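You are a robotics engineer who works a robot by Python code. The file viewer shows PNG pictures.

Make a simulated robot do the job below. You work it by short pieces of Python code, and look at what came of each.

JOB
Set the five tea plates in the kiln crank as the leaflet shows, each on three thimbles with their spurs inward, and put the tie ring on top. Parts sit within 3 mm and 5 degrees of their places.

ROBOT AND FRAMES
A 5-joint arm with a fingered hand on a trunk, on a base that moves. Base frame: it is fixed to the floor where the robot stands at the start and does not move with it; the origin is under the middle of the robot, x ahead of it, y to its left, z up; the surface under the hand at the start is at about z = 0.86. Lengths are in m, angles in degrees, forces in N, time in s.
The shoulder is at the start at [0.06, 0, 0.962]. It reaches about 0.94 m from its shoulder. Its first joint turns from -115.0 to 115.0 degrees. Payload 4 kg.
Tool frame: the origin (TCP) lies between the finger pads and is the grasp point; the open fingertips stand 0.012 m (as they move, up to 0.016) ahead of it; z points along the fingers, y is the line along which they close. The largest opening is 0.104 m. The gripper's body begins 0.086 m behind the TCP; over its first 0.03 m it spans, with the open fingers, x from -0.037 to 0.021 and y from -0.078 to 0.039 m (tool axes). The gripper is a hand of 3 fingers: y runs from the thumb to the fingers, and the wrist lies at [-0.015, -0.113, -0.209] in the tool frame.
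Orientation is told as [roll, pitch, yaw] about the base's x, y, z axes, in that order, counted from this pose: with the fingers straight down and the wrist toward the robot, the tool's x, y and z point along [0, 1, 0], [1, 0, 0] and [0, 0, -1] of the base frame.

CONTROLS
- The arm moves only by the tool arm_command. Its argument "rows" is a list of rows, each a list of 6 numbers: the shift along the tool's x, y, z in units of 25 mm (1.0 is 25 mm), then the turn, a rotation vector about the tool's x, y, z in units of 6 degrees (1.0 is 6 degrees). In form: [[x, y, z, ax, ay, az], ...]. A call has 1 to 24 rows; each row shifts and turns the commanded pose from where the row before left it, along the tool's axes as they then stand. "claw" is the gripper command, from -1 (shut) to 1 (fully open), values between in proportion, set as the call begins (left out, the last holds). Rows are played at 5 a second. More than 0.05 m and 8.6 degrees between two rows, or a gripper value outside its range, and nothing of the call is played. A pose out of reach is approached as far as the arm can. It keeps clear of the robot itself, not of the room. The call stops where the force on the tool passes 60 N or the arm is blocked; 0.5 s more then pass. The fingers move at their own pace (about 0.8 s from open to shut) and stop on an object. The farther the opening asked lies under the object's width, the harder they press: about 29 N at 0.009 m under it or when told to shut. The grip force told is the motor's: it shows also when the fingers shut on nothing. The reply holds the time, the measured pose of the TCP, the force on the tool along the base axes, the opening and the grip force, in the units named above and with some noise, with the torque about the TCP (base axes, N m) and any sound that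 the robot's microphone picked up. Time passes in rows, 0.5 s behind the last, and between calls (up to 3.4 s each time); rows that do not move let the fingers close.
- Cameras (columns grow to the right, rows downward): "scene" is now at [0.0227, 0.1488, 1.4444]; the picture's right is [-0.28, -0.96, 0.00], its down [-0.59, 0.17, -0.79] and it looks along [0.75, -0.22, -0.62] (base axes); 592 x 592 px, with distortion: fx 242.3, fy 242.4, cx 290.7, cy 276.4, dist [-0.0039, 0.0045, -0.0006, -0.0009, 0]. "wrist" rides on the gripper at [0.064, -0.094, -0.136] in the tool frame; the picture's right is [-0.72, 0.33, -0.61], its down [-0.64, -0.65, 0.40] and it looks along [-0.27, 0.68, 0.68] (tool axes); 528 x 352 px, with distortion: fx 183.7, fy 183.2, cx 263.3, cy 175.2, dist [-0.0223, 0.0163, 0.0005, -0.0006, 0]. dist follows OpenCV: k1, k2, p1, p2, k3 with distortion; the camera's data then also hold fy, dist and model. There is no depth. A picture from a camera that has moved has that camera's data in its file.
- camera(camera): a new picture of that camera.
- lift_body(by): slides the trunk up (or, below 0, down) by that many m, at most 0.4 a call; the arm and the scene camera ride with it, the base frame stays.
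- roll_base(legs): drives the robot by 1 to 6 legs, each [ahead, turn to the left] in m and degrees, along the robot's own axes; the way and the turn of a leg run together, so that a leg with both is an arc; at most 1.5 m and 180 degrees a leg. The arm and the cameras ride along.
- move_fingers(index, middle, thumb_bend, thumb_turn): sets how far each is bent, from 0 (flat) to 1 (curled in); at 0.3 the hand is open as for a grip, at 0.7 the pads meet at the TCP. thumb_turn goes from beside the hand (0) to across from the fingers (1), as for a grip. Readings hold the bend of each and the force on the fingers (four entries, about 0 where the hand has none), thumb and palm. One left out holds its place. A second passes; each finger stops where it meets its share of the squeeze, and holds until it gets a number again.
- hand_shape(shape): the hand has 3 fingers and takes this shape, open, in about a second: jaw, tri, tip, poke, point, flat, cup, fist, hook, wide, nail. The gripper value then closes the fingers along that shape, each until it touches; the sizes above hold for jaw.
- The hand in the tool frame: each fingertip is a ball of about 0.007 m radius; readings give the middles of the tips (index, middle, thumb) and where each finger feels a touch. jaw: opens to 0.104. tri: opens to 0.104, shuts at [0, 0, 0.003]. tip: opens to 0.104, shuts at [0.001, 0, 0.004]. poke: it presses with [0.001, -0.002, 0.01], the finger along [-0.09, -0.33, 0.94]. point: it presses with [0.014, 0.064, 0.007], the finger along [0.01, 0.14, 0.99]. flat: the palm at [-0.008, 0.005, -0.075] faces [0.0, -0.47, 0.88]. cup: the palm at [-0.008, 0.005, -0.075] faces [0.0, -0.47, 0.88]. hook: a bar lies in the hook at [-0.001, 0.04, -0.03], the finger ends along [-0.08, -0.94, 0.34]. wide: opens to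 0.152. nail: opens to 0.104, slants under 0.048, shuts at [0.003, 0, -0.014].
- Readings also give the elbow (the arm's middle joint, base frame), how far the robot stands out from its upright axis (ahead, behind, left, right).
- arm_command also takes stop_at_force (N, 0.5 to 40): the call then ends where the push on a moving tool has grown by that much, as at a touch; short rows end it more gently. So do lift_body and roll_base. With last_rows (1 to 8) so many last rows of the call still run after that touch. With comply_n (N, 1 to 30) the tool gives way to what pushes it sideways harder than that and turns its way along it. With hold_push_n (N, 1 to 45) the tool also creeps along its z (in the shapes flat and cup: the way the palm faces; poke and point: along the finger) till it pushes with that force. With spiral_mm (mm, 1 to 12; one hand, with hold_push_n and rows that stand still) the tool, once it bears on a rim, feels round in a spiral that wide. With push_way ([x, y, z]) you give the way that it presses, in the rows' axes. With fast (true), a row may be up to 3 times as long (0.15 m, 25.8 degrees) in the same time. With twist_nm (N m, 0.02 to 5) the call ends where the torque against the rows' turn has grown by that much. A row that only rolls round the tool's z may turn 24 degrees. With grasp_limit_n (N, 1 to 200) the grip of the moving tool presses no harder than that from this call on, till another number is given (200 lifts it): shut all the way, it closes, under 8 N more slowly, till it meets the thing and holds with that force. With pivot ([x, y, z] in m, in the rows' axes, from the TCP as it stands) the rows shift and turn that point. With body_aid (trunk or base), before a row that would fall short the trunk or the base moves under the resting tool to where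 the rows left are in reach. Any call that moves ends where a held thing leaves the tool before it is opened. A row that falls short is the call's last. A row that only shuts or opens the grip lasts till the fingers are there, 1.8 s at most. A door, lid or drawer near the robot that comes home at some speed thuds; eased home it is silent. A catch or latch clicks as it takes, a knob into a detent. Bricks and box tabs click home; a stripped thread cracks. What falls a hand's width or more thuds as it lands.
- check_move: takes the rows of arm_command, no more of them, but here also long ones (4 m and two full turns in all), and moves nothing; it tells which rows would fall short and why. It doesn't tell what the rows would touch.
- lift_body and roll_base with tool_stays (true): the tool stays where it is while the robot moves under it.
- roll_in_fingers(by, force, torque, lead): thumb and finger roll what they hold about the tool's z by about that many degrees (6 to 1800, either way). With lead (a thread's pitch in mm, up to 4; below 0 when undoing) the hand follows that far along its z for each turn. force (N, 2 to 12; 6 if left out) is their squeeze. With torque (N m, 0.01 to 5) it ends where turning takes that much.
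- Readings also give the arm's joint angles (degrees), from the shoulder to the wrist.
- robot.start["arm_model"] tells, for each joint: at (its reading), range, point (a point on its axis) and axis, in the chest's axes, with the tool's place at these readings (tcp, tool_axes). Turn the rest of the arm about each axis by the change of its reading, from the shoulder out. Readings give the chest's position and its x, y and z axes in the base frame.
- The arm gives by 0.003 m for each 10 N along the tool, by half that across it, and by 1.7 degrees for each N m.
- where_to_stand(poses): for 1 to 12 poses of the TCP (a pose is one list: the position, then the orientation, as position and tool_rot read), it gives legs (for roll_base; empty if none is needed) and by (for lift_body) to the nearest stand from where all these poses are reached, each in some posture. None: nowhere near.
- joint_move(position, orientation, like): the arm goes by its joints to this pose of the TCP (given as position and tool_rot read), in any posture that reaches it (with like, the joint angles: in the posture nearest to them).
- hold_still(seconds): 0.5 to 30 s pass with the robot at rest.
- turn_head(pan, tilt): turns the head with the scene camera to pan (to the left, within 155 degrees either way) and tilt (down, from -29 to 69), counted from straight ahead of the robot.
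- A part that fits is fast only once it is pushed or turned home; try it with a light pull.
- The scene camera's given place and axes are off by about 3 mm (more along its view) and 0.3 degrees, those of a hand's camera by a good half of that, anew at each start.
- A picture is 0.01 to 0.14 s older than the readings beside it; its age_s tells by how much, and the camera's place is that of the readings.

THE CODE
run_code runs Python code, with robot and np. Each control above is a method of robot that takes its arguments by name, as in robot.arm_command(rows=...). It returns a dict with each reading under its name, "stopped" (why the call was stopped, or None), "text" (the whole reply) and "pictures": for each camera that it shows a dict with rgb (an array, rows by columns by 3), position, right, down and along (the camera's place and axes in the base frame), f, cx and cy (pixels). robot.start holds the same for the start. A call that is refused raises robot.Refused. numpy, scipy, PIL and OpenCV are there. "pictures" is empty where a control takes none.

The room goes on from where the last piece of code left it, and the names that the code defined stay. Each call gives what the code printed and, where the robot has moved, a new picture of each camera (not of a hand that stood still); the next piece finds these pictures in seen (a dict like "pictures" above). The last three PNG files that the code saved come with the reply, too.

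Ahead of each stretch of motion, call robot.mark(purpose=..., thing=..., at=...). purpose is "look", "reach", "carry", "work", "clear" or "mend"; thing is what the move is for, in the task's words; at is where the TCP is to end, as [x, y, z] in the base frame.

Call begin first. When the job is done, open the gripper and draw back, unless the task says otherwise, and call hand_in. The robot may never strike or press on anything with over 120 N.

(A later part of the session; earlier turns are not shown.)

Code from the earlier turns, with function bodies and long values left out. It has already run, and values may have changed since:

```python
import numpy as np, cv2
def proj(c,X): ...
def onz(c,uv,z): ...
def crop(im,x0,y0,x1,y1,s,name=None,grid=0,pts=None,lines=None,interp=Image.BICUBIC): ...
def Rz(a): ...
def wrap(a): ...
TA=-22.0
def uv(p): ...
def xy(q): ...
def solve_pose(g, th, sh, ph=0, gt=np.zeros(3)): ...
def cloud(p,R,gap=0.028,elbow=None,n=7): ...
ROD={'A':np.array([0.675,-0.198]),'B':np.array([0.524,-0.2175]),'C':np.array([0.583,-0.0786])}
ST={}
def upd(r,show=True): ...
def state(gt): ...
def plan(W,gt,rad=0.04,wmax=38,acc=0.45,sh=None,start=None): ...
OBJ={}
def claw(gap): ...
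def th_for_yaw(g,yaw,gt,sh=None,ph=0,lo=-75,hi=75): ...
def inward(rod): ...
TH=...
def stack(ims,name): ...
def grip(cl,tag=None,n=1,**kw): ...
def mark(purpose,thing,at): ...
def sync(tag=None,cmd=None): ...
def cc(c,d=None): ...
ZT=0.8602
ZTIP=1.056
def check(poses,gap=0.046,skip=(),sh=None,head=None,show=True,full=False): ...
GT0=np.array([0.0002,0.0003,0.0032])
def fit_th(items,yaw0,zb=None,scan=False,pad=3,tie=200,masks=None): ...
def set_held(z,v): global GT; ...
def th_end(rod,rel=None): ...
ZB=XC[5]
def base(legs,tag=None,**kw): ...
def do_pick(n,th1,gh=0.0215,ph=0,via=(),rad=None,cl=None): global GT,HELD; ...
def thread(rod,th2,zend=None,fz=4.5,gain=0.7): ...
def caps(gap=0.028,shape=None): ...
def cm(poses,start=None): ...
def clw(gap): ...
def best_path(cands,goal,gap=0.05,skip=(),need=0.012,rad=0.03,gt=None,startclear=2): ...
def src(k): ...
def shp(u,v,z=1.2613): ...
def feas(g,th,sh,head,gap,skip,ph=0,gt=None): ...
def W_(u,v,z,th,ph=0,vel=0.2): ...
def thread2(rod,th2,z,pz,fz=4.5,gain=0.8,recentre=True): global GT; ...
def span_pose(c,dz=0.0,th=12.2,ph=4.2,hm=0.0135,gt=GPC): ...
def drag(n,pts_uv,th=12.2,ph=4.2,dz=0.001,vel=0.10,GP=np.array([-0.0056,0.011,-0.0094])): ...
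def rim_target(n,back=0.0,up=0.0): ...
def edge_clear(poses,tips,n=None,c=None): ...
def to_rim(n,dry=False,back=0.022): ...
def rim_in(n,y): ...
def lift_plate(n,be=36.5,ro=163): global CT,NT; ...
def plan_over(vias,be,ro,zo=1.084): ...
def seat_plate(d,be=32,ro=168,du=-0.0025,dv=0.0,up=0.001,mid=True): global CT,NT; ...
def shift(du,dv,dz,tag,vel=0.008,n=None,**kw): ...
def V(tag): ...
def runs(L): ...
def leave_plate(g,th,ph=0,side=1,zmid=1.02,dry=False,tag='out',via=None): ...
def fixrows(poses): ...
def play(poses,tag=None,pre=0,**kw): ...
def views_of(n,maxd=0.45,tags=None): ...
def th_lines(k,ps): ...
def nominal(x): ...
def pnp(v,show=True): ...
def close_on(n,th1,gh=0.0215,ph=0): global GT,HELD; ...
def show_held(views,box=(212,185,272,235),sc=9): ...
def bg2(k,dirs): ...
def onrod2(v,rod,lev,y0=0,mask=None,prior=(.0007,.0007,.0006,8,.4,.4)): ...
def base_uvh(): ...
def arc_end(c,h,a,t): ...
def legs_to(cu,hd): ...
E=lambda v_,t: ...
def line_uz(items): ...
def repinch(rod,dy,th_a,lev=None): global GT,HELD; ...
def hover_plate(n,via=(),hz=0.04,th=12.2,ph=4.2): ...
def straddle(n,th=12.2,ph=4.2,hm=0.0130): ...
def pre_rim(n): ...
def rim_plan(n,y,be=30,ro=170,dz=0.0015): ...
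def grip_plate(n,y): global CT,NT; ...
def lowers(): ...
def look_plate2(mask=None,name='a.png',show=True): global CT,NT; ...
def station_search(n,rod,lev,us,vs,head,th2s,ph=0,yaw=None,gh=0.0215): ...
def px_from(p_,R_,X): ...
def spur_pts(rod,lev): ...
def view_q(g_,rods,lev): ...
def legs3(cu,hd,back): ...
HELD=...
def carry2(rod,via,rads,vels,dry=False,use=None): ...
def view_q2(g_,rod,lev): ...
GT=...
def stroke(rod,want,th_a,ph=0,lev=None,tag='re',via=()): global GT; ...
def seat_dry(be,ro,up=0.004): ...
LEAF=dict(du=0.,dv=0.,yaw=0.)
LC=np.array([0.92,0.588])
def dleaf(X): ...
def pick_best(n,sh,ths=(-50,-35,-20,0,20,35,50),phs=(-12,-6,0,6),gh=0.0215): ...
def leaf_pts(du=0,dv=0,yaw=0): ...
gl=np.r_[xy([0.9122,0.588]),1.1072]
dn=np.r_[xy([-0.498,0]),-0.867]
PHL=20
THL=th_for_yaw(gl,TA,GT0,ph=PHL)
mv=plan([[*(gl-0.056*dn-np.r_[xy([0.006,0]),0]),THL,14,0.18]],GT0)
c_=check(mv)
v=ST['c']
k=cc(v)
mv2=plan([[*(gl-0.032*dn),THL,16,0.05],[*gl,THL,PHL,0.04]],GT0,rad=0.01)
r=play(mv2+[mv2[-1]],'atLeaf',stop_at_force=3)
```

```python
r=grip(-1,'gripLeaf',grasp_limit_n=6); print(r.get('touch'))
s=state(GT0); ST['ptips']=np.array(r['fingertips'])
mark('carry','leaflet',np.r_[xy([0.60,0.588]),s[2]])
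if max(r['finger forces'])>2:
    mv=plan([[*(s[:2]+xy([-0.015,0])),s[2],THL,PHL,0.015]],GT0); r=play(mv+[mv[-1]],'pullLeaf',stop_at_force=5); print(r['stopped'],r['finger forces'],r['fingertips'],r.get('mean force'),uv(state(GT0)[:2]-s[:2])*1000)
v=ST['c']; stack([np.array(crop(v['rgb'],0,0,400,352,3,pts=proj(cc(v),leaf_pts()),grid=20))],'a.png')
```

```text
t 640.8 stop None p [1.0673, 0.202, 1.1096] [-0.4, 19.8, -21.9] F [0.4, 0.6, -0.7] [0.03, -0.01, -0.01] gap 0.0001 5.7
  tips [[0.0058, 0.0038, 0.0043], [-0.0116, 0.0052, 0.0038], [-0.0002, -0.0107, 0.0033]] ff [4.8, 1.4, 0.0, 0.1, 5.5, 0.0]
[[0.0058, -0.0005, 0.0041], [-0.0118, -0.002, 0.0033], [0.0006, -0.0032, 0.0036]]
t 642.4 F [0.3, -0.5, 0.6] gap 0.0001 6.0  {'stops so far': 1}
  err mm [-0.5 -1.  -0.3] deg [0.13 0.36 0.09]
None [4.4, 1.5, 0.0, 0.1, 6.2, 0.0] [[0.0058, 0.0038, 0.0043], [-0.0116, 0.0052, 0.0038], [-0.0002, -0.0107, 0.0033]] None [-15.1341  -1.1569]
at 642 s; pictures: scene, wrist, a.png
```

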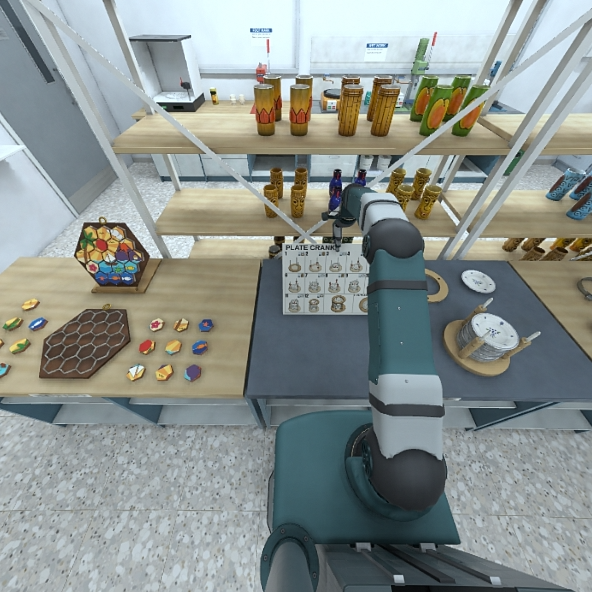

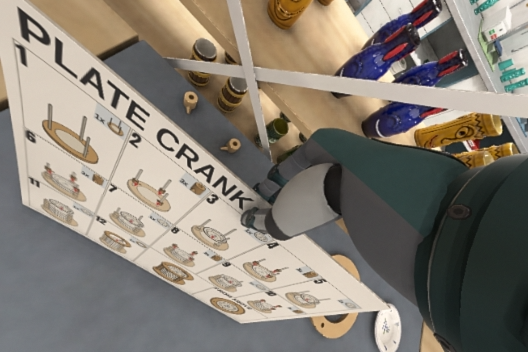

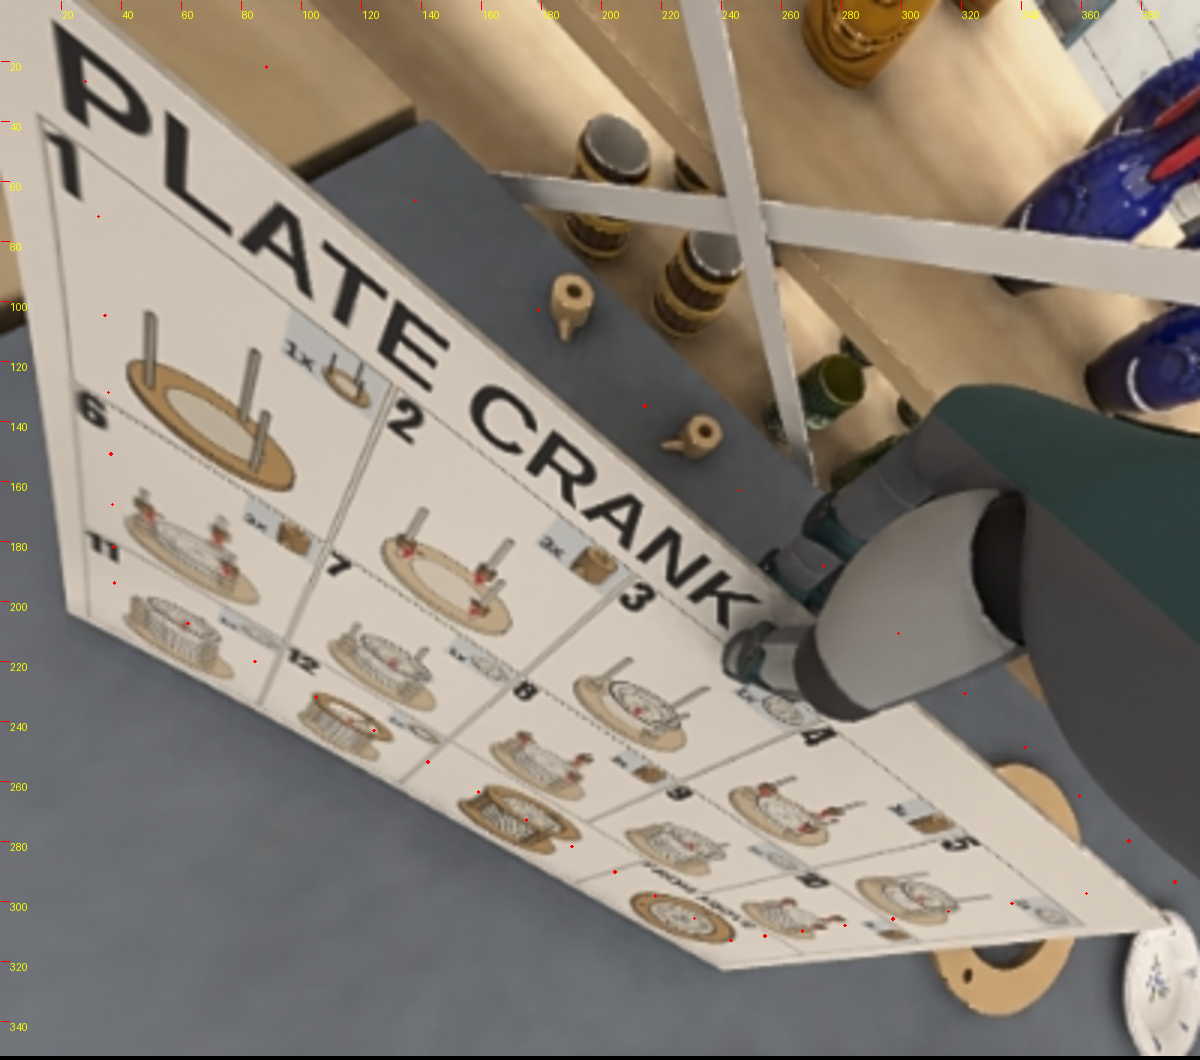

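```python
def dleaf(X):
    X=np.asarray(X,float); w=uv(X[:,:2])-LC-[LEAF['du'],LEAF['dv']]; w=w@Rz(LEAF['yaw'])[:2,:2]+LC; P2=np.c_[w[:,0],X[:,2]]
    def seg(a,b_):
        a=np.array(a); d_=np.array(b_)-a; t=np.clip((P2-a)@d_/(d_@d_),0,1); return np.linalg.norm(P2-a-t[:,None]*d_,axis=1)
    dv_=lambda a,b_:np.maximum(np.maximum(a-w[:,1],w[:,1]-b_),0)
    d1=np.hypot(np.minimum(seg((0.769,ZT),(0.921,1.1235)),seg((0.769,ZT),(0.96,ZT))),dv_(0.378,0.797))-0.003
    d2=np.hypot(seg((0.96,ZT),(0.90,1.085)),dv_(0.458,0.72))-0.003
    return np.minimum(d1,d2)
sv=(ST['shape'],ST['ptips']); ST['shape']='tip'; ST['ptips']=None
for du in (-0.31,-0.34):
  LEAF['du']=du
  for us in (0.231,0.246):
    for n,ths in (('M4',(20,30,40,50,58)),('X1',(-20,-10,0,10,20)),('X2',(-10,10,20,30))):
        print(du,us,n,pick_best(n,shp(us,0.5895,1.2613),ths=ths,phs=(-10,-5,0)))
LEAF['du']=-0.015; ST['shape'],ST['ptips']=sv
```

```text
-0.31 0.231 M4 20:   -1  -10   -- | 30:   -2   -1   -5 | 40:  -12   -7   -3 | 50:  -27  -21  -15 | 58:  -44  -36  -30
-0.31 0.231 X1 -20:    4  -13   -- | -10:   -2   --   -- | 0:   -4   --   -- | 10:    1  -32   -- | 20:    5    0  -29
-0.31 0.231 X2 -10:   --   --   -- | 10:   --   --   -- | 20:   --   --   -- | 30:  -43   --   --
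-0.31 0.246 M4 20:   20   18    9 | 30:   15   18   19 | 40:    4    9   14 | 50:  -11   -5    0 | 58:  -27  -20  -14
-0.31 0.246 X1 -20:   28   22    3 | -10:   26   13   -- | 0:   25   11   -- | 10:   26   18  -12 | 20:   26   25   18
-0.31 0.246 X2 -10:   --   --   -- | 10:   --   --   -- | 20:  -12   --   -- | 30:   -5   -9  -24
-0.34 0.231 M4 20:   12    0   -- | 30:   13   12    7 | 40:    6   10   12 | 50:   -7   -1    3 | 58:  -24  -16  -10
-0.34 0.231 X1 -20:   17   -4   -- | -10:    8   --   -- | 0:    6   --   -- | 10:   13  -25   -- | 20:   20   11  -22
-0.34 0.231 X2 -10:   --   --   -- | 10:   --   --   -- | 20:   --   --   -- | 30:  -32   --   --
-0.34 0.246 M4 20:   36   32   21 | 30:   33   35   34 | 40:   23   28   32 | 50:    9   15   20 | 58:   -6    1    6
-0.34 0.246 X1 -20:   43   35   13 | -10:   40   24   -- | 0:   39   21   -- | 10:   41   31   -4 | 20:   42   40   31
-0.34 0.246 X2 -10:   --   --   -- | 10:   --   --   -- | 20:   -1   --   -- | 30:    8    3  -14
at 642 s; pictures: none, as the robot has not moved
```

```python
ST['shape']='tip'; ST['ptips']=None
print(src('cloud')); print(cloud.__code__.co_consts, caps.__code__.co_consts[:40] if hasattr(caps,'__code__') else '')
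for du in (-0.34,-0.365):
  LEAF['du']=du
  for zs_ in (1.14,1.18,1.22,1.26):
    for n,ths in (('M4',(30,45,55)),('X1',(-10,0,10)),('X2',(10,20,30,40))):
        print(du,zs_,n,pick_best(n,shp(0.246,0.5895,zs_),ths=ths,phs=(-15,-10,-5,0)))
LEAF['du']=-0.015; ST['shape'],ST['ptips']=sv
```

```text
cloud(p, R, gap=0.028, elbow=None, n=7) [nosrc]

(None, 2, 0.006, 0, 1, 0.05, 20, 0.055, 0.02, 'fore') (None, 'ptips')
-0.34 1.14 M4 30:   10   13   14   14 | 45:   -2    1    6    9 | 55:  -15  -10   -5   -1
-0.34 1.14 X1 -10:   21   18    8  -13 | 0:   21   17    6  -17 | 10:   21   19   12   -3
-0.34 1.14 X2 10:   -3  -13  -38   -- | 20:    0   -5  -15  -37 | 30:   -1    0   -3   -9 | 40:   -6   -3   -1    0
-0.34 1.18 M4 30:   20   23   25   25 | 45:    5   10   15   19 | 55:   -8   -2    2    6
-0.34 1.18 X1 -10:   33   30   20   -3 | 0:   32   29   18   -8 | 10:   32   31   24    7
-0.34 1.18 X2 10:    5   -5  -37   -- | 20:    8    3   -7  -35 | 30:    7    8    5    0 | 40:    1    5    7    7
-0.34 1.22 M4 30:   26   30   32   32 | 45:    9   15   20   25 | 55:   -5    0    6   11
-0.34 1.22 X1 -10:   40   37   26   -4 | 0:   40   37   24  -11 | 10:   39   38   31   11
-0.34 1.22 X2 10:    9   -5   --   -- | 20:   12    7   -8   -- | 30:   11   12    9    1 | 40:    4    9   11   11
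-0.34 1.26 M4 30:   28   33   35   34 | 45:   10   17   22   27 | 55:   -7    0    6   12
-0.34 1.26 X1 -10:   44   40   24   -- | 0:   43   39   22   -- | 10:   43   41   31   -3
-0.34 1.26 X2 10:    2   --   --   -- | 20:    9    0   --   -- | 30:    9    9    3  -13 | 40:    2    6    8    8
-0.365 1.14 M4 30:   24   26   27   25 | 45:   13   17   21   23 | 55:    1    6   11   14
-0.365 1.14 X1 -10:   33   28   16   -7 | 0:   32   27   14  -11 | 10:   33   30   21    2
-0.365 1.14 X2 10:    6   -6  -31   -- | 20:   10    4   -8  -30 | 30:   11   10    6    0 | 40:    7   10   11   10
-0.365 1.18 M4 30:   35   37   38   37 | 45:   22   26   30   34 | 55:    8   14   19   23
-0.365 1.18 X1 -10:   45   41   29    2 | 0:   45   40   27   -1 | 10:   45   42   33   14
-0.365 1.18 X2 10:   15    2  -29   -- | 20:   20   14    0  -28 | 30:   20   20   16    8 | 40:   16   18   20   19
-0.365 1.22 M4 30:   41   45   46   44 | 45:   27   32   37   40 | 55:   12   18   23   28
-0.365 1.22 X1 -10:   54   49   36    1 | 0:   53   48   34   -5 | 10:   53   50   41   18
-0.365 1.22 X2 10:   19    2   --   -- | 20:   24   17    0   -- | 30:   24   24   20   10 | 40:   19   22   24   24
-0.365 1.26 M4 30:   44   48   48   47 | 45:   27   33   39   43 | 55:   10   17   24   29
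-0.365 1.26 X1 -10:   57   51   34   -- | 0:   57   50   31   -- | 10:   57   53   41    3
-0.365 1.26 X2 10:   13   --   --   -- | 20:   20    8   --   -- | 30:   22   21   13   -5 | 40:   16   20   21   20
at 642 s; pictures: none, as the robot has not moved
```

```python
s=state(GT0); LEAF['du']=-0.365; ue=uv(gl[:2])[0]-0.365
mv=plan([[*xy([ue,0.588]),s[2],THL,PHL,0.10]],GT0,acc=0.15); rs,m=check(mv,show=False,full=True); print(np.round(m),len(mv)); r=cm(mv); assert 'every row is in reach' in r['text']
mark('carry','leaflet',mv[-1][0]); r=play(mv,'leafFwd'); print(r['stopped'],r['finger forces'],r['joint angles'])
v=ST['c']; stack([np.array(crop(v['rgb'],0,0,528,352,3,pts=proj(cc(v),leaf_pts(du=-0.366)),grid=40))],'a.png')
```

```text
[109.  17.   5.  64. 170.] 21
every row is in reach
fingertips at the last pose, as now bent (base frame): [[0.734, 0.344, 1.102], [0.728, 0.328, 1.102], [0.719, 0.344, 1.108]]
t 646.9 F [1.4, -1.0, 4.1] gap 0.0001 6.6  {'stops so far': 1}
  err mm [ 0.8  1.8 -1. ] deg [-0.05 -0.4   0.08]
None [4.5, 2.3, 0.0, 0.0, 6.7, 0.0] [2.9, -0.7, 0.0, 143.0, 0.0, 20.3, -1.3]
at 647 s; pictures: scene, wrist, a.png
```

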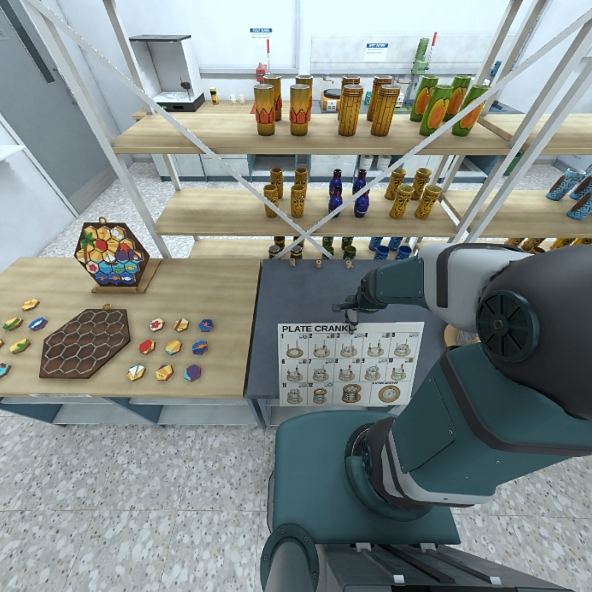

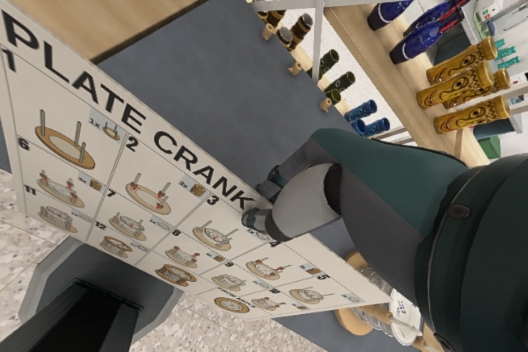

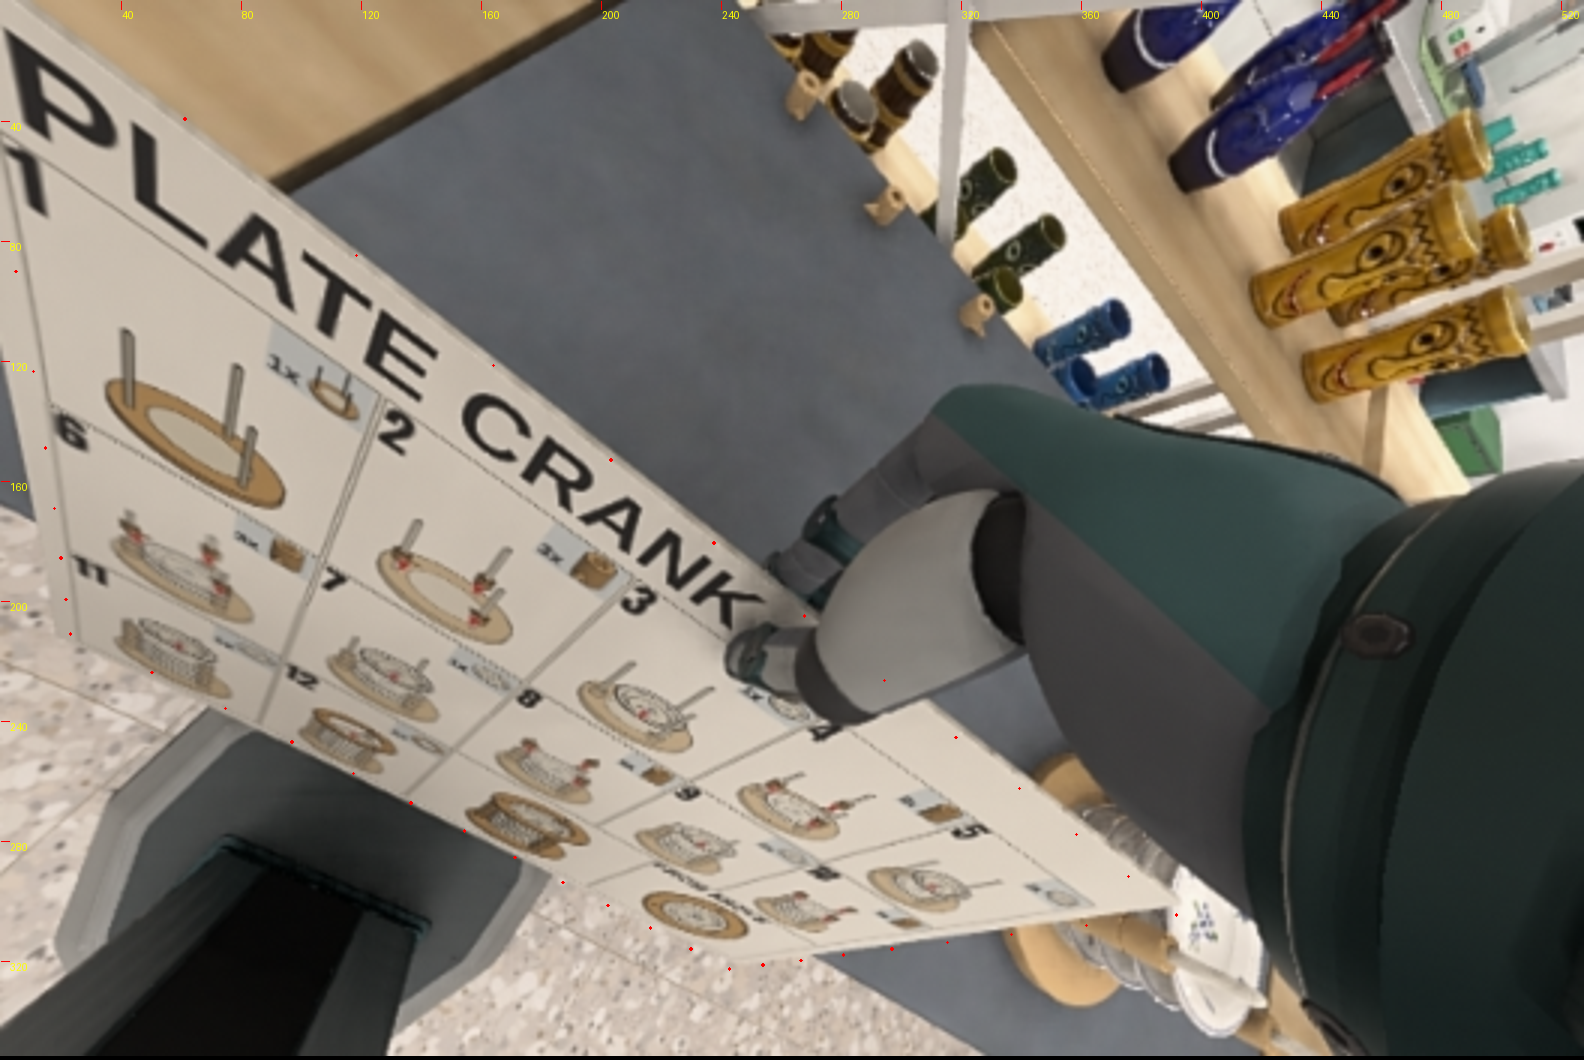

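```python
mark('clear','leaflet',ST['p']); r=robot.arm_command(rows=[[0]*6],claw=clw(0.056)); upd(r,False); sync('relLeaf'); print(r['finger_gap'],r['finger forces'],r['fingertips']); TIPJ=np.array(r['fingertips'])
LEAF.update(du=-0.366,dv=0.002,yaw=0.7)
ST['shape']='tip'; ST['ptips']=None; sh=shp(0.246,0.5895,1.2613)
def combo(n,rod,t1,ph_,sh,lev=4,gh=0.0215):
    c1,k1,y1=feas([*TH[n][:2],ZT+gh],t1,sh,TA,0.05,[n],ph=ph_); rel=float(wrap(TH[n][2]-TA-y1)); best=None
    for t2 in np.arange(-84,70,1.):
        try: y2=solve_pose(np.r_[ROD[rod],ZB+0.03*lev+gh],t2,sh,ph_,GT0)[2]
        except Exception: continue
        e=float(wrap(y2+rel-inward(rod)))
        if best is None or abs(e)<abs(best[0]): best=(e,t2)
    c2,k2,y2=feas([*ROD[rod],ZB+0.03*lev+gh],best[1],sh,TA,0.05,['s'+rod],ph=ph_); c3,k3,y3=feas([*ROD[rod],ZTIP-0.013],t1,sh,TA,0.026,['s'+rod,'rod'+rod],ph=ph_)
    print(n,rod,'t1',t1,'ph',ph_,'pick',round(c1*1000),k1,'rel',round(rel),'| t2',best[1],'err',round(best[0],1),round(c2*1000),k2,'| top',round(c3*1000),k3)
for t1,ph_ in ((40,0),(45,0),(50,0),(55,0),(45,5),(50,5),(45,8),(50,8)): combo('M4','C',t1,ph_,sh)
for t1,ph_ in ((-10,-8),(0,-8),(10,-8),(15,-5),(20,-5),(25,0),(30,0)): combo('X1','B',t1,ph_,sh)
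for t1,ph_ in ((22,-15),(30,-12),(34,-8),(40,-5),(40,0),(45,0)): combo('X2','A',t1,ph_,sh)
```

```text
0.0393 [0.0, 0.0, 0.0, 0.0, 0.0, 0.1] [[0.0057, 0.0265, 0.0033], [-0.0123, 0.0258, 0.0046], [0.0001, -0.0271, 0.0034]]
M4 C t1 40 ph 0 pick 14 table:ttip rel -75 | t2 -84.0 err -12.1 17 leaf:wrist | top 21 rodC:thumb
M4 C t1 45 ph 0 pick 13 table:ttip rel -72 | t2 -84.0 err -9.4 17 leaf:wrist | top 22 rodC:thumb
M4 C t1 50 ph 0 pick 13 table:ttip rel -70 | t2 -84.0 err -7.1 17 leaf:wrist | top 22 rodC:thumb
M4 C t1 55 ph 0 pick 13 table:ttip rel -68 | t2 -84.0 err -5.1 17 leaf:wrist | top 23 rodC:thumb
M4 C t1 45 ph 5 pick 11 table:ftip rel -69 | t2 -84.0 err -6.2 19 rodC:ftip | top 21 rodC:thumb
M4 C t1 50 ph 5 pick 11 table:ftip rel -67 | t2 -84.0 err -4.2 19 rodC:ftip | top 21 rodC:thumb
M4 C t1 45 ph 8 pick 9 table:ftip rel -68 | t2 -81.0 err -4.0 18 rodC:ftip | top 20 rodC:thumb
M4 C t1 50 ph 8 pick 9 table:ftip rel -66 | t2 -81.0 err -2.1 18 rodC:ftip | top 21 rodC:thumb
X1 B t1 -10 ph -8 pick 9 table:ttip rel 132 | t2 8.0 err -0.4 3 rodB:mid | top 20 rodB:mid
X1 B t1 0 ph -8 pick 9 table:ttip rel 144 | t2 18.0 err 0.3 8 rodB:mid | top 19 rodB:mid
X1 B t1 10 ph -8 pick 9 table:ttip rel 155 | t2 31.0 err 0.1 15 rodB:mid | top 19 rodB:mid
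X1 B t1 15 ph -5 pick 11 table:ttip rel 162 | t2 38.0 err 0.2 19 rodB:ftip | top 19 rodB:mid
X1 B t1 20 ph -5 pick 11 table:ttip rel 167 | t2 47.0 err 0.2 19 rodB:ftip | top 20 rodB:mid
X1 B t1 25 ph 0 pick 14 table:ttip rel 174 | t2 62.0 err -0.0 19 rodB:ftip | top 20 rodB:mid
X1 B t1 30 ph 0 pick 14 table:ttip rel 179 | t2 69.0 err 2.8 19 rodB:ftip | top 21 rodB:thumb
X2 A t1 22 ph -15 pick 5 table:ttip rel -136 | t2 -6.0 err 0.2 1 rodA:mid | top 20 rodA:mid
X2 A t1 30 ph -12 pick 7 table:ttip rel -128 | t2 1.0 err 0.3 2 rodA:mid | top 21 rodA:mid
X2 A t1 34 ph -8 pick 9 table:ttip rel -124 | t2 5.0 err 0.0 2 rodA:mid | top 21 rodA:mid
X2 A t1 40 ph -5 pick 11 table:ttip rel -119 | t2 9.0 err 0.1 4 rodA:mid | top 22 rodA:thumb
X2 A t1 40 ph 0 pick 14 table:ttip rel -116 | t2 10.0 err -0.1 4 rodA:mid | top 21 rodA:thumb
X2 A t1 45 ph 0 pick 13 table:ttip rel -113 | t2 12.0 err 0.1 5 rodA:mid | top 22 rodA:thumb
at 648 s; pictures: scene, wrist
```

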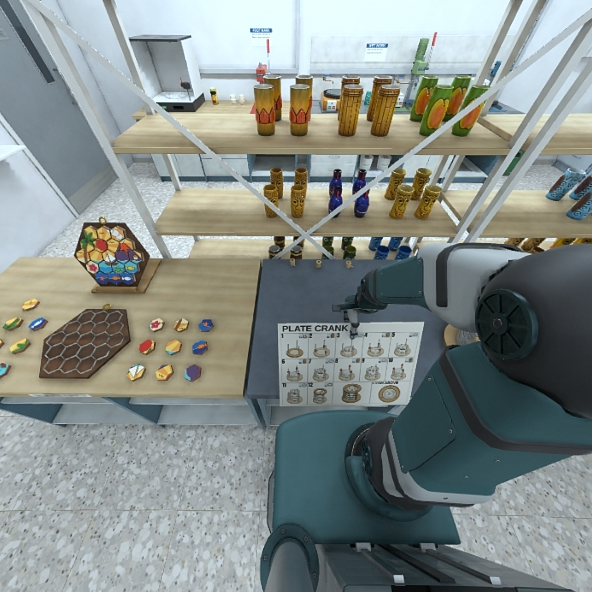

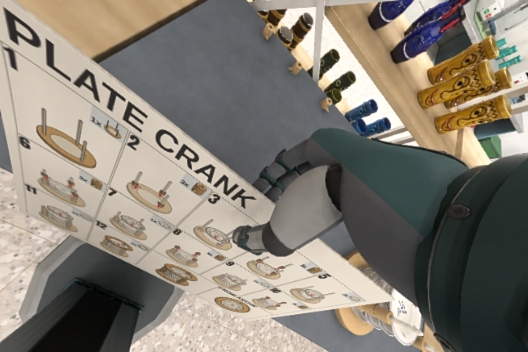

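```python
ST['shape']='jaw'; ST['ptips']=TIPJ; s=state(GT0)
mv=plan([[*(s[:3]-0.075*dn),THL,PHL-2,0.1],W_(0.80,0.615,1.15,0,4,0.24),W_(0.92,0.62,1.05,0,-7,0.2)],GT0,rad=[0.03,0.08,0]); c_=check(mv); assert c_[0]>0.008 and c_[1]>2
mark('reach','thimble',np.r_[TH['X1'][:2],ZT+0.023]); r=play(mv,'offLeaf')
r=robot.hand_shape(shape='tip'); upd(r); ST['shape']='tip'; ST['ptips']=None
c,h=base_uvh(); r=base([[0.1865-c[0],0]],'nose4'); print(r['stopped'],base_uvh())
```

```text
14 rows; joint margins [109.  15.   5.  85. 171.] | clear: leaf 11(ftip@0) shelf 151(palm@13) X1 172(ftip@13) table 178(ttip@13) M4 206(ftip@13)
t 651.6 F [-0.2, -0.2, -0.1] gap 0.0394 0.0  {'stops so far': 1}
  err mm [ 0.5 -3.4  0.1] deg [-0.17  0.09 -0.05]
t 652.5 stop None p [1.0857, 0.2268, 1.0538] [-0.2, -7.0, -20.8] F [0.0, -0.5, -0.1] [-0.04, 0.0, -0.02] gap 0.0919 0.0
t 653.3 stop None p [1.1001, 0.2198, 1.051] [-0.2, -6.8, -20.8] F [0.8, -0.7, -0.5] [0.0, 0.03, -0.01] gap 0.0988 0.0
base [0.3942, 0.4769, -21.5] shoulder uv [0.2479 0.5898] 1.26175 head 0.5 q [-0.7, 46.4, 0.0, 87.9, 0.0, 1.6, -0.2] {'stops so far': 1}
None (array([0.1868, 0.5898]), 0.5)
at 653 s; pictures: scene, wrist
```

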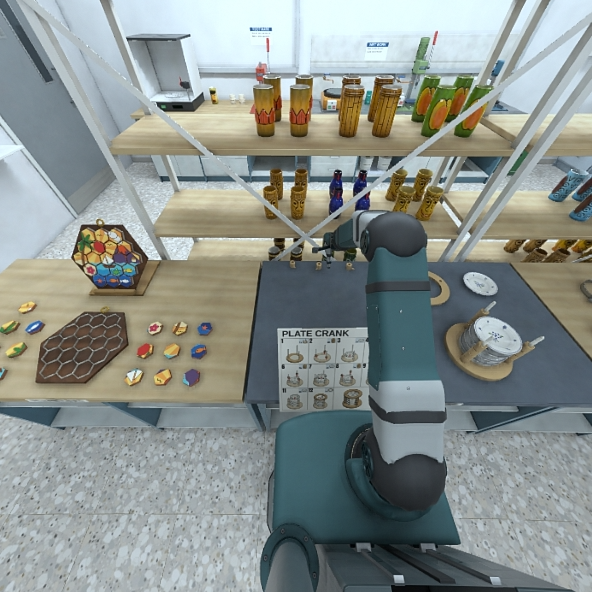

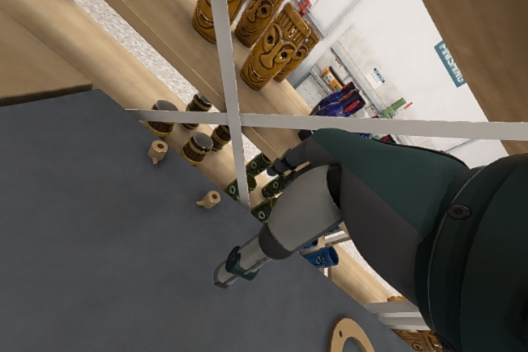

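```python
def tri2(items):
    A_=np.zeros((3,3)); b_=np.zeros(3)
    for v,px in items:
        k=cc(v); o=k['position']; d_=onz(k,np.array([px],float),0.5)[0]-o; d_/=np.linalg.norm(d_); M_=np.eye(3)-np.outer(d_,d_); A_+=M_; b_+=M_@o
    X=np.linalg.solve(A_,b_); return X,[np.round(proj(cc(v),X[None])[0]-px,1) for v,px in items]
X,e=tri2([(ST['c'],(234.5,121)),(V('overLeaf'),(220,110.5)),(V('rideLeaf'),(268.5,88.5)),(V('pullLeaf'),(249,74))]); print(uv(X[:2]),X[2],e)
v=ST['c']
for n in ('X1','X2'):
    z,sd,rms,pats=fit_th([(v,TH[n][:2])],TH[n][2]); print(n,uv(z[1:3]).round(4),round(float(wrap(z[0]-TA)),1),sd[0].round(1),round(rms,1))
def maxu(p_,R_,gap):
    C_=cloud(p_,R_,gap); return C_
o=cloud(ST['p'],ST['R'],0.05); print(type(o),len(o),[type(x) for x in o][:4])
```

```text
[1.1128 0.6949] 0.9972757180033203 [array([-1. , -1.2]), array([-0.1,  0.6]), array([0.3, 0.9]), array([ 0.4, -0.8])]
X1 [1.0423 0.6277] 144.3 0.3 1.8
X2 [1.0538 0.7575] -148.1 0.3 2.0
<class 'tuple'> 3 [<class 'numpy.ndarray'>, <class 'numpy.ndarray'>, <class 'list'>]
at 653 s; pictures: none, as the robot has not moved
```

```python
def brace_clear(poses,gap=0.05):
    best=(1,'',0)
    for i,(p_,R_) in enumerate(poses):
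        C_,rr,nm=cloud(p_,R_,gap); d_=1.111-uv(C_[:,:2])[:,0]-rr; j=np.argmin(d_); best=min(best,(round(float(d_[j]),4),nm[j],i))
    return best
TH['X1']=[*xy([1.0425,0.6278]),144.6+TA]; TH['X2']=[*xy([1.0542,0.7574]),-148.3+TA]; TH['M4']=[*xy([1.040,0.480]),-125.4+TA]
for n in ('X1','X2','M4'): OBJ[n]=(np.array(TH[n][:2]),0.02,0.89)
q=uv(TH['X1'][:2])
for t1,ph_ in ((0,-7),(2,-7),(2,-9)):
    combo('X1','B',t1,ph_,ST['sh'],gh=0.0225)
    mv=plan([W_(q[0]-0.005,q[1],0.935,t1,ph_,0.15),W_(q[0],q[1],ZT+0.0225,t1,ph_,0.06)],GT0,rad=0.03); check(mv,0.05,skip=['X1']); print(brace_clear(mv))
cm(mv)
```

```text
X1 B t1 0 ph -7 pick 11 table:ttip rel 143 | t2 17.0 err 0.3 8 rodB:mid | top 20 rodB:mid
11 rows; joint margins [111.  66.  35. 103. 172.] | clear: table 11(ttip@10) shelf 21(finger@6) leaf 47(fore@10) X2 101(finger@10) M4 113(mid@10)
(0.0108, 'finger', 10)
X1 B t1 2 ph -7 pick 11 table:ttip rel 145 | t2 20.0 err -0.4 9 rodB:mid | top 19 rodB:mid
11 rows; joint margins [111.  66.  36. 103. 169.] | clear: table 11(ttip@10) shelf 21(finger@6) leaf 48(fore@10) X2 103(ftip@10) M4 111(mid@10)
(0.0106, 'finger', 10)
X1 B t1 2 ph -9 pick 10 table:ttip rel 145 | t2 20.0 err 0.2 9 rodB:mid | top 19 rodB:mid
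11 rows; joint margins [111.  66.  39. 107. 169.] | clear: table 10(ttip@10) shelf 22(finger@7) leaf 54(fore@10) X2 103(ftip@10) M4 111(mid@10)
(0.012, 'finger', 10)
every row is in reach
fingertips at the last pose, as now bent (base frame): [[1.254, 0.169, 0.896], [1.185, 0.186, 0.934], [1.145, 0.214, 0.878]]
at 653 s; pictures: scene, wrist
```

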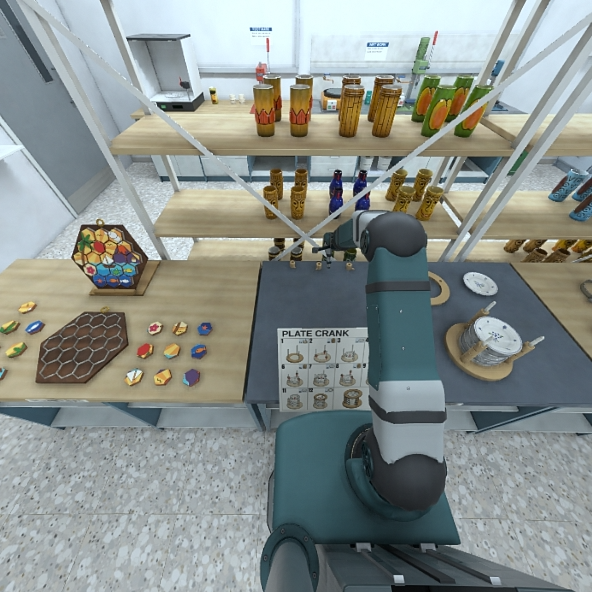

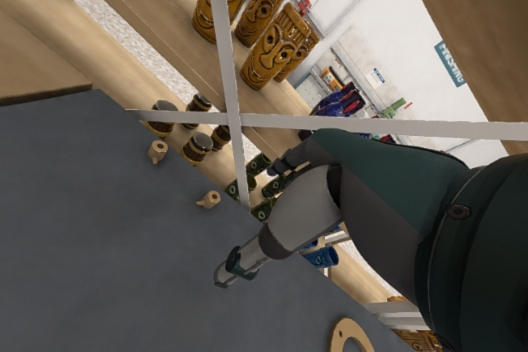

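```python
ok=do_pick('X1',1,gh=0.0225,ph=-7,via=[W_(q[0]-0.005,q[1],0.935,1,-7,0.15)],cl=claw(0.05)); vgrip=ST['c']; print(ok,HELD,th_end('B'))
```

```text
10 rows; joint margins [111.  66.  36. 103. 171.] | clear: table 11(ttip@9) shelf 19(finger@6) leaf 48(fore@9) X2 102(finger@9) M4 112(mid@9)
t 656.5 F [0.1, -0.6, -0.8] gap 0.0503 0.1  {'stops so far': 1}
  err mm [0.6 0.8 2.7] deg [-0.1   0.05  0.21]
 before [  1.2027   0.1908 121.9933] 0.2 off along/across mm [ 0.9 -1.3] h 0.0252 rms 2.1
t 658.4 stop None p [1.2021, 0.1924, 0.8891] [0.9, -7.0, -21.4] F [0.3, -0.5, -0.3] [-0.01, 0.01, 0.03] gap 0.0221 6.2
  tips [[-0.0008, 0.0178, 0.0039], [-0.0075, -0.0038, -0.0523], [-0.0002, -0.0183, 0.0027]] ff [5.3, 0.0, 0.0, 0.1, 5.2, 0.1]
 after [  1.202    0.1908 123.9959] 0.2 2.4 {'n': 'X1', 'gt': array([-0.0014,  0.0006,  0.0032]), 'h': 0.025189078963687828, 'rel': 145.34965840982454, 'th': 0.8899373942007015, 'ph': -7.0207279344474784, 'rel0': 143.3470628288997}
True {'n': 'X1', 'gt': array([-0.0014,  0.0006,  0.0032]), 'h': 0.025189078963687828, 'rel': 145.34965840982454, 'th': 0.8899373942007015, 'ph': -7.0207279344474784, 'rel0': 143.3470628288997} 19.932840669773682
at 658 s; pictures: scene, wrist, b.png
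```

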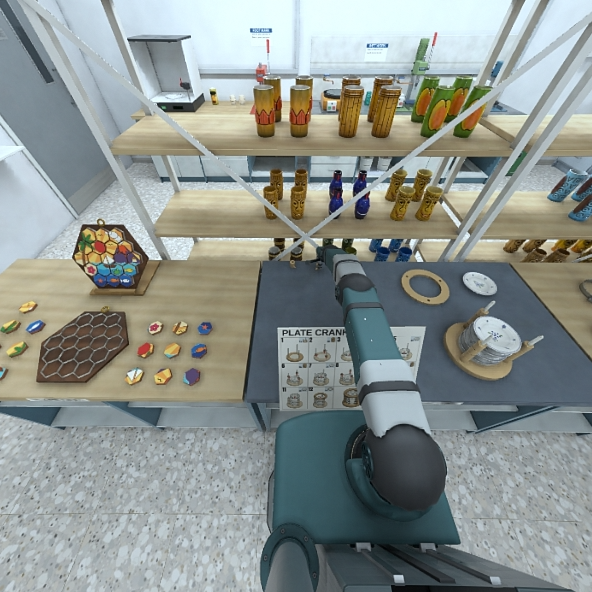

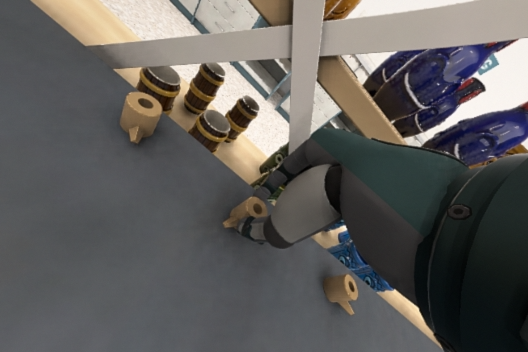

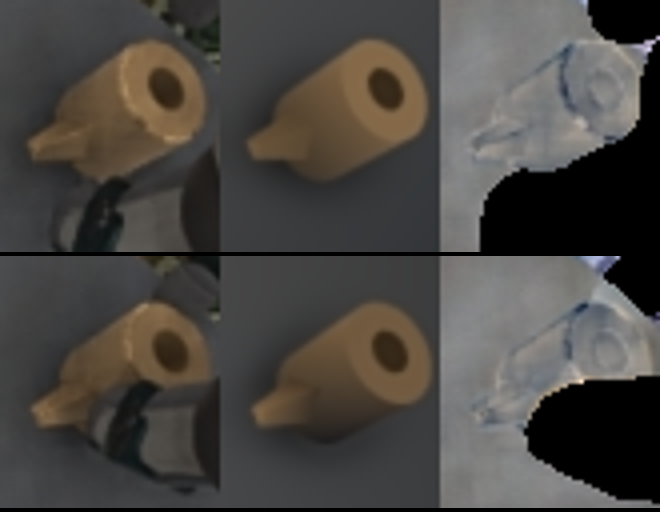

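```python
s=state(GT); su=uv(s[:2])
via=[[*xy([su[0]-0.004,su[1]]),s[2]+0.025],[*xy([0.97,0.57]),0.97],[*xy([0.80,0.22]),1.125]]
args=('B',via,[0.015,0.08,0.1],[0.08,0.2,0.24])
poses=carry2(*args,dry=True); print(brace_clear(poses,0.026))
z,pz=carry2(*args); show_held([vgrip,ST['c']])
```

```text
23 rows; joint margins [ 49.  52.  37. 103. 171.] | clear: table 23(ttip@0) rodB 27(ttip@22) shelf 30(palm@0) leaf 56(fore@0) rodA 58(ftip@17)
held (0.0301, 'rodB', 20)
(0.0184, 'finger', 0)
23 rows; joint margins [ 49.  52.  37. 103. 171.] | clear: table 23(ttip@0) rodB 27(ttip@22) shelf 30(palm@0) leaf 56(fore@0) rodA 58(ftip@17)
held (0.0301, 'rodB', 20)
t 663.5 F [0.5, -0.6, -0.8] gap 0.0221 5.6  {'stops so far': 1}
  err mm [-3.6  0.2 -4.1] deg [ 0.01 -0.06 -0.25]
pnp [ 0.3  0.3 -0.5  0.3  0.4 -0.1] [(196, 0.27)]
in tool [-0.0016  0.0013  0.0035] rel 145.1 +- 0.3 yaw 59.0 tilt [-0.1  0.2] rms 2.78
bottom-rod mm [-3.5 -0.3] state-rod [-3.3  0.5] 1.0846042757033756
at 663 s; pictures: scene, wrist, a.png, b.png
```

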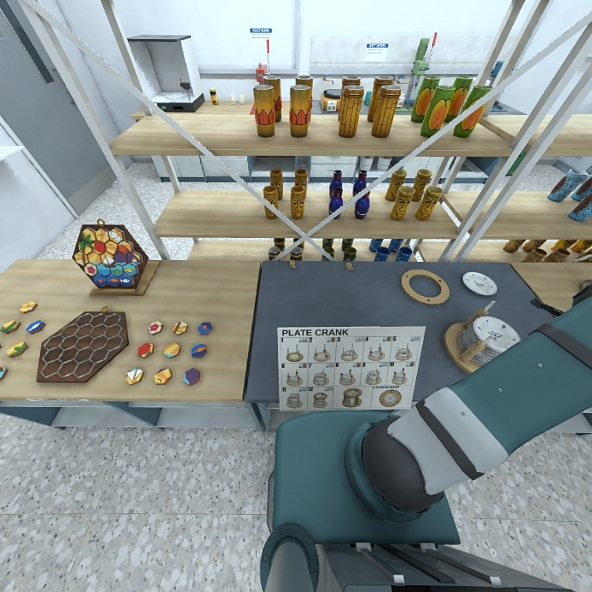

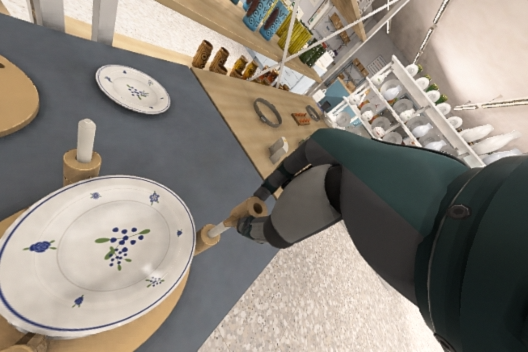

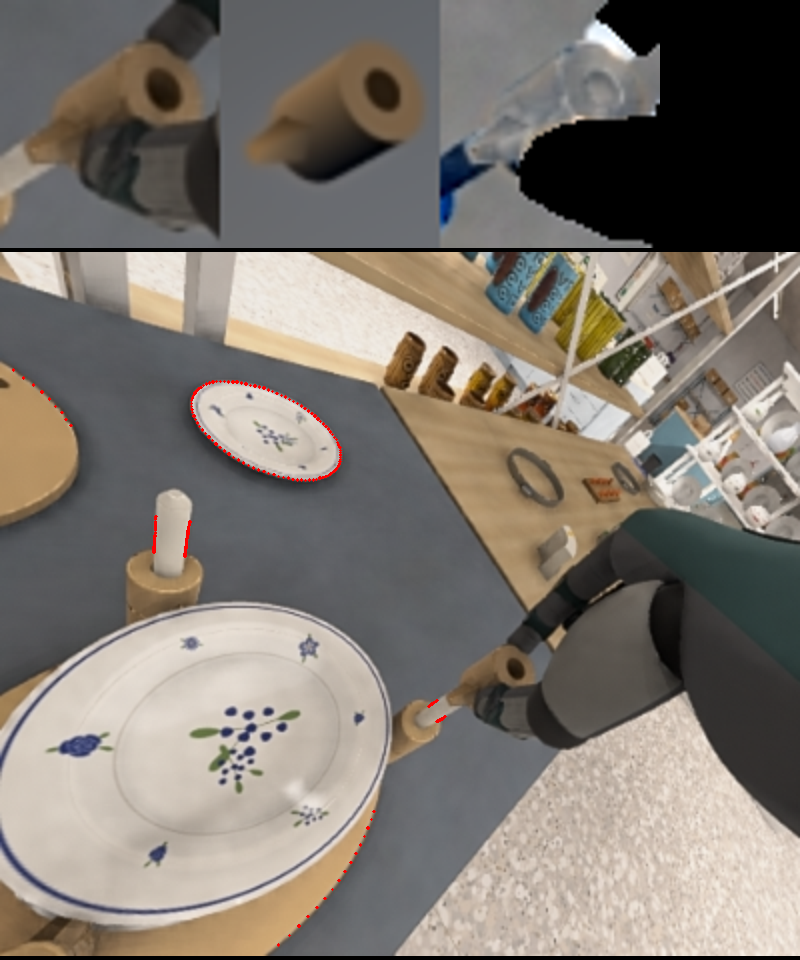

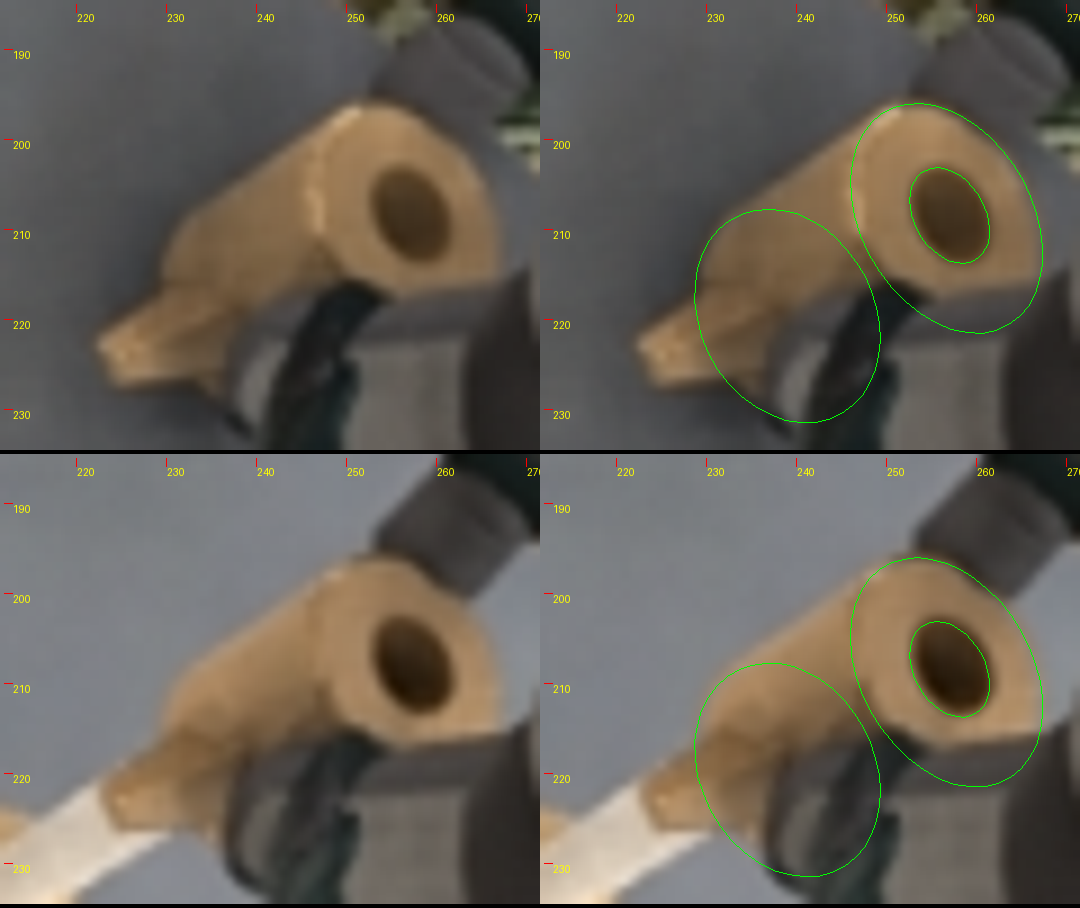

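```python
set_held(z,ST['c']); s=state(GT); q=ROD['B']
r=play(plan([[*q,ZTIP+HELD['h']+0.0045,HELD['th'],HELD['ph'],0.02]],GT),'ctrB4'); s=state(GT); print(((s[:2]-q)*1000).round(1),s[2]-HELD['h']-ZTIP)
if np.linalg.norm(s[:2]-q)<0.002: z=thread('B',th_end('B'))
```

```text
held [-0.0016  0.0013  0.0033] 0.0254 145.1
t 664.2 F [-0.4, 1.0, -0.7] gap 0.0221 5.6  {'stops so far': 1}
  err mm [-1.1  0.3 -0.3] deg [-0.04 -0.1  -0.22]
[-1.1  0.4] 0.004164761728770561
14 rows; joint margins [ 48.  59.  51. 106. 145.] | clear: rodB 16(mid@13) pl 36(ttip@13) rodC 92(thumb@13) sC 105(thumb@13) sA 124(ttip@13)
t 667.6 F [0.24, 0.63, 0.18] gap 0.0222 6.1  {'stops so far': 1}
  err mm [-0.3 -0.5  0.4] deg [-0.04  0.21  0.29]
pnp [ 0.2  0.  -0.3  0.1  0.2 -0.4] [(161, 0.28)]
state-rod [-0.4 -0.4] [ 1.0387 19.5419 -7.1202] ff [5.5, 0.0, 0.0, 0.0, 6.0, 0.1] yaw err by rel 0.3
in tool [-0.0019  0.0018  0.004 ] rel 147.9 +- 0.6 yaw 40.7 tilt [ 1.3 -0.7] rms 3.53
yaw err 3.1 off [-0.6 -0.9]
at 668 s; pictures: scene, wrist, a.png
```

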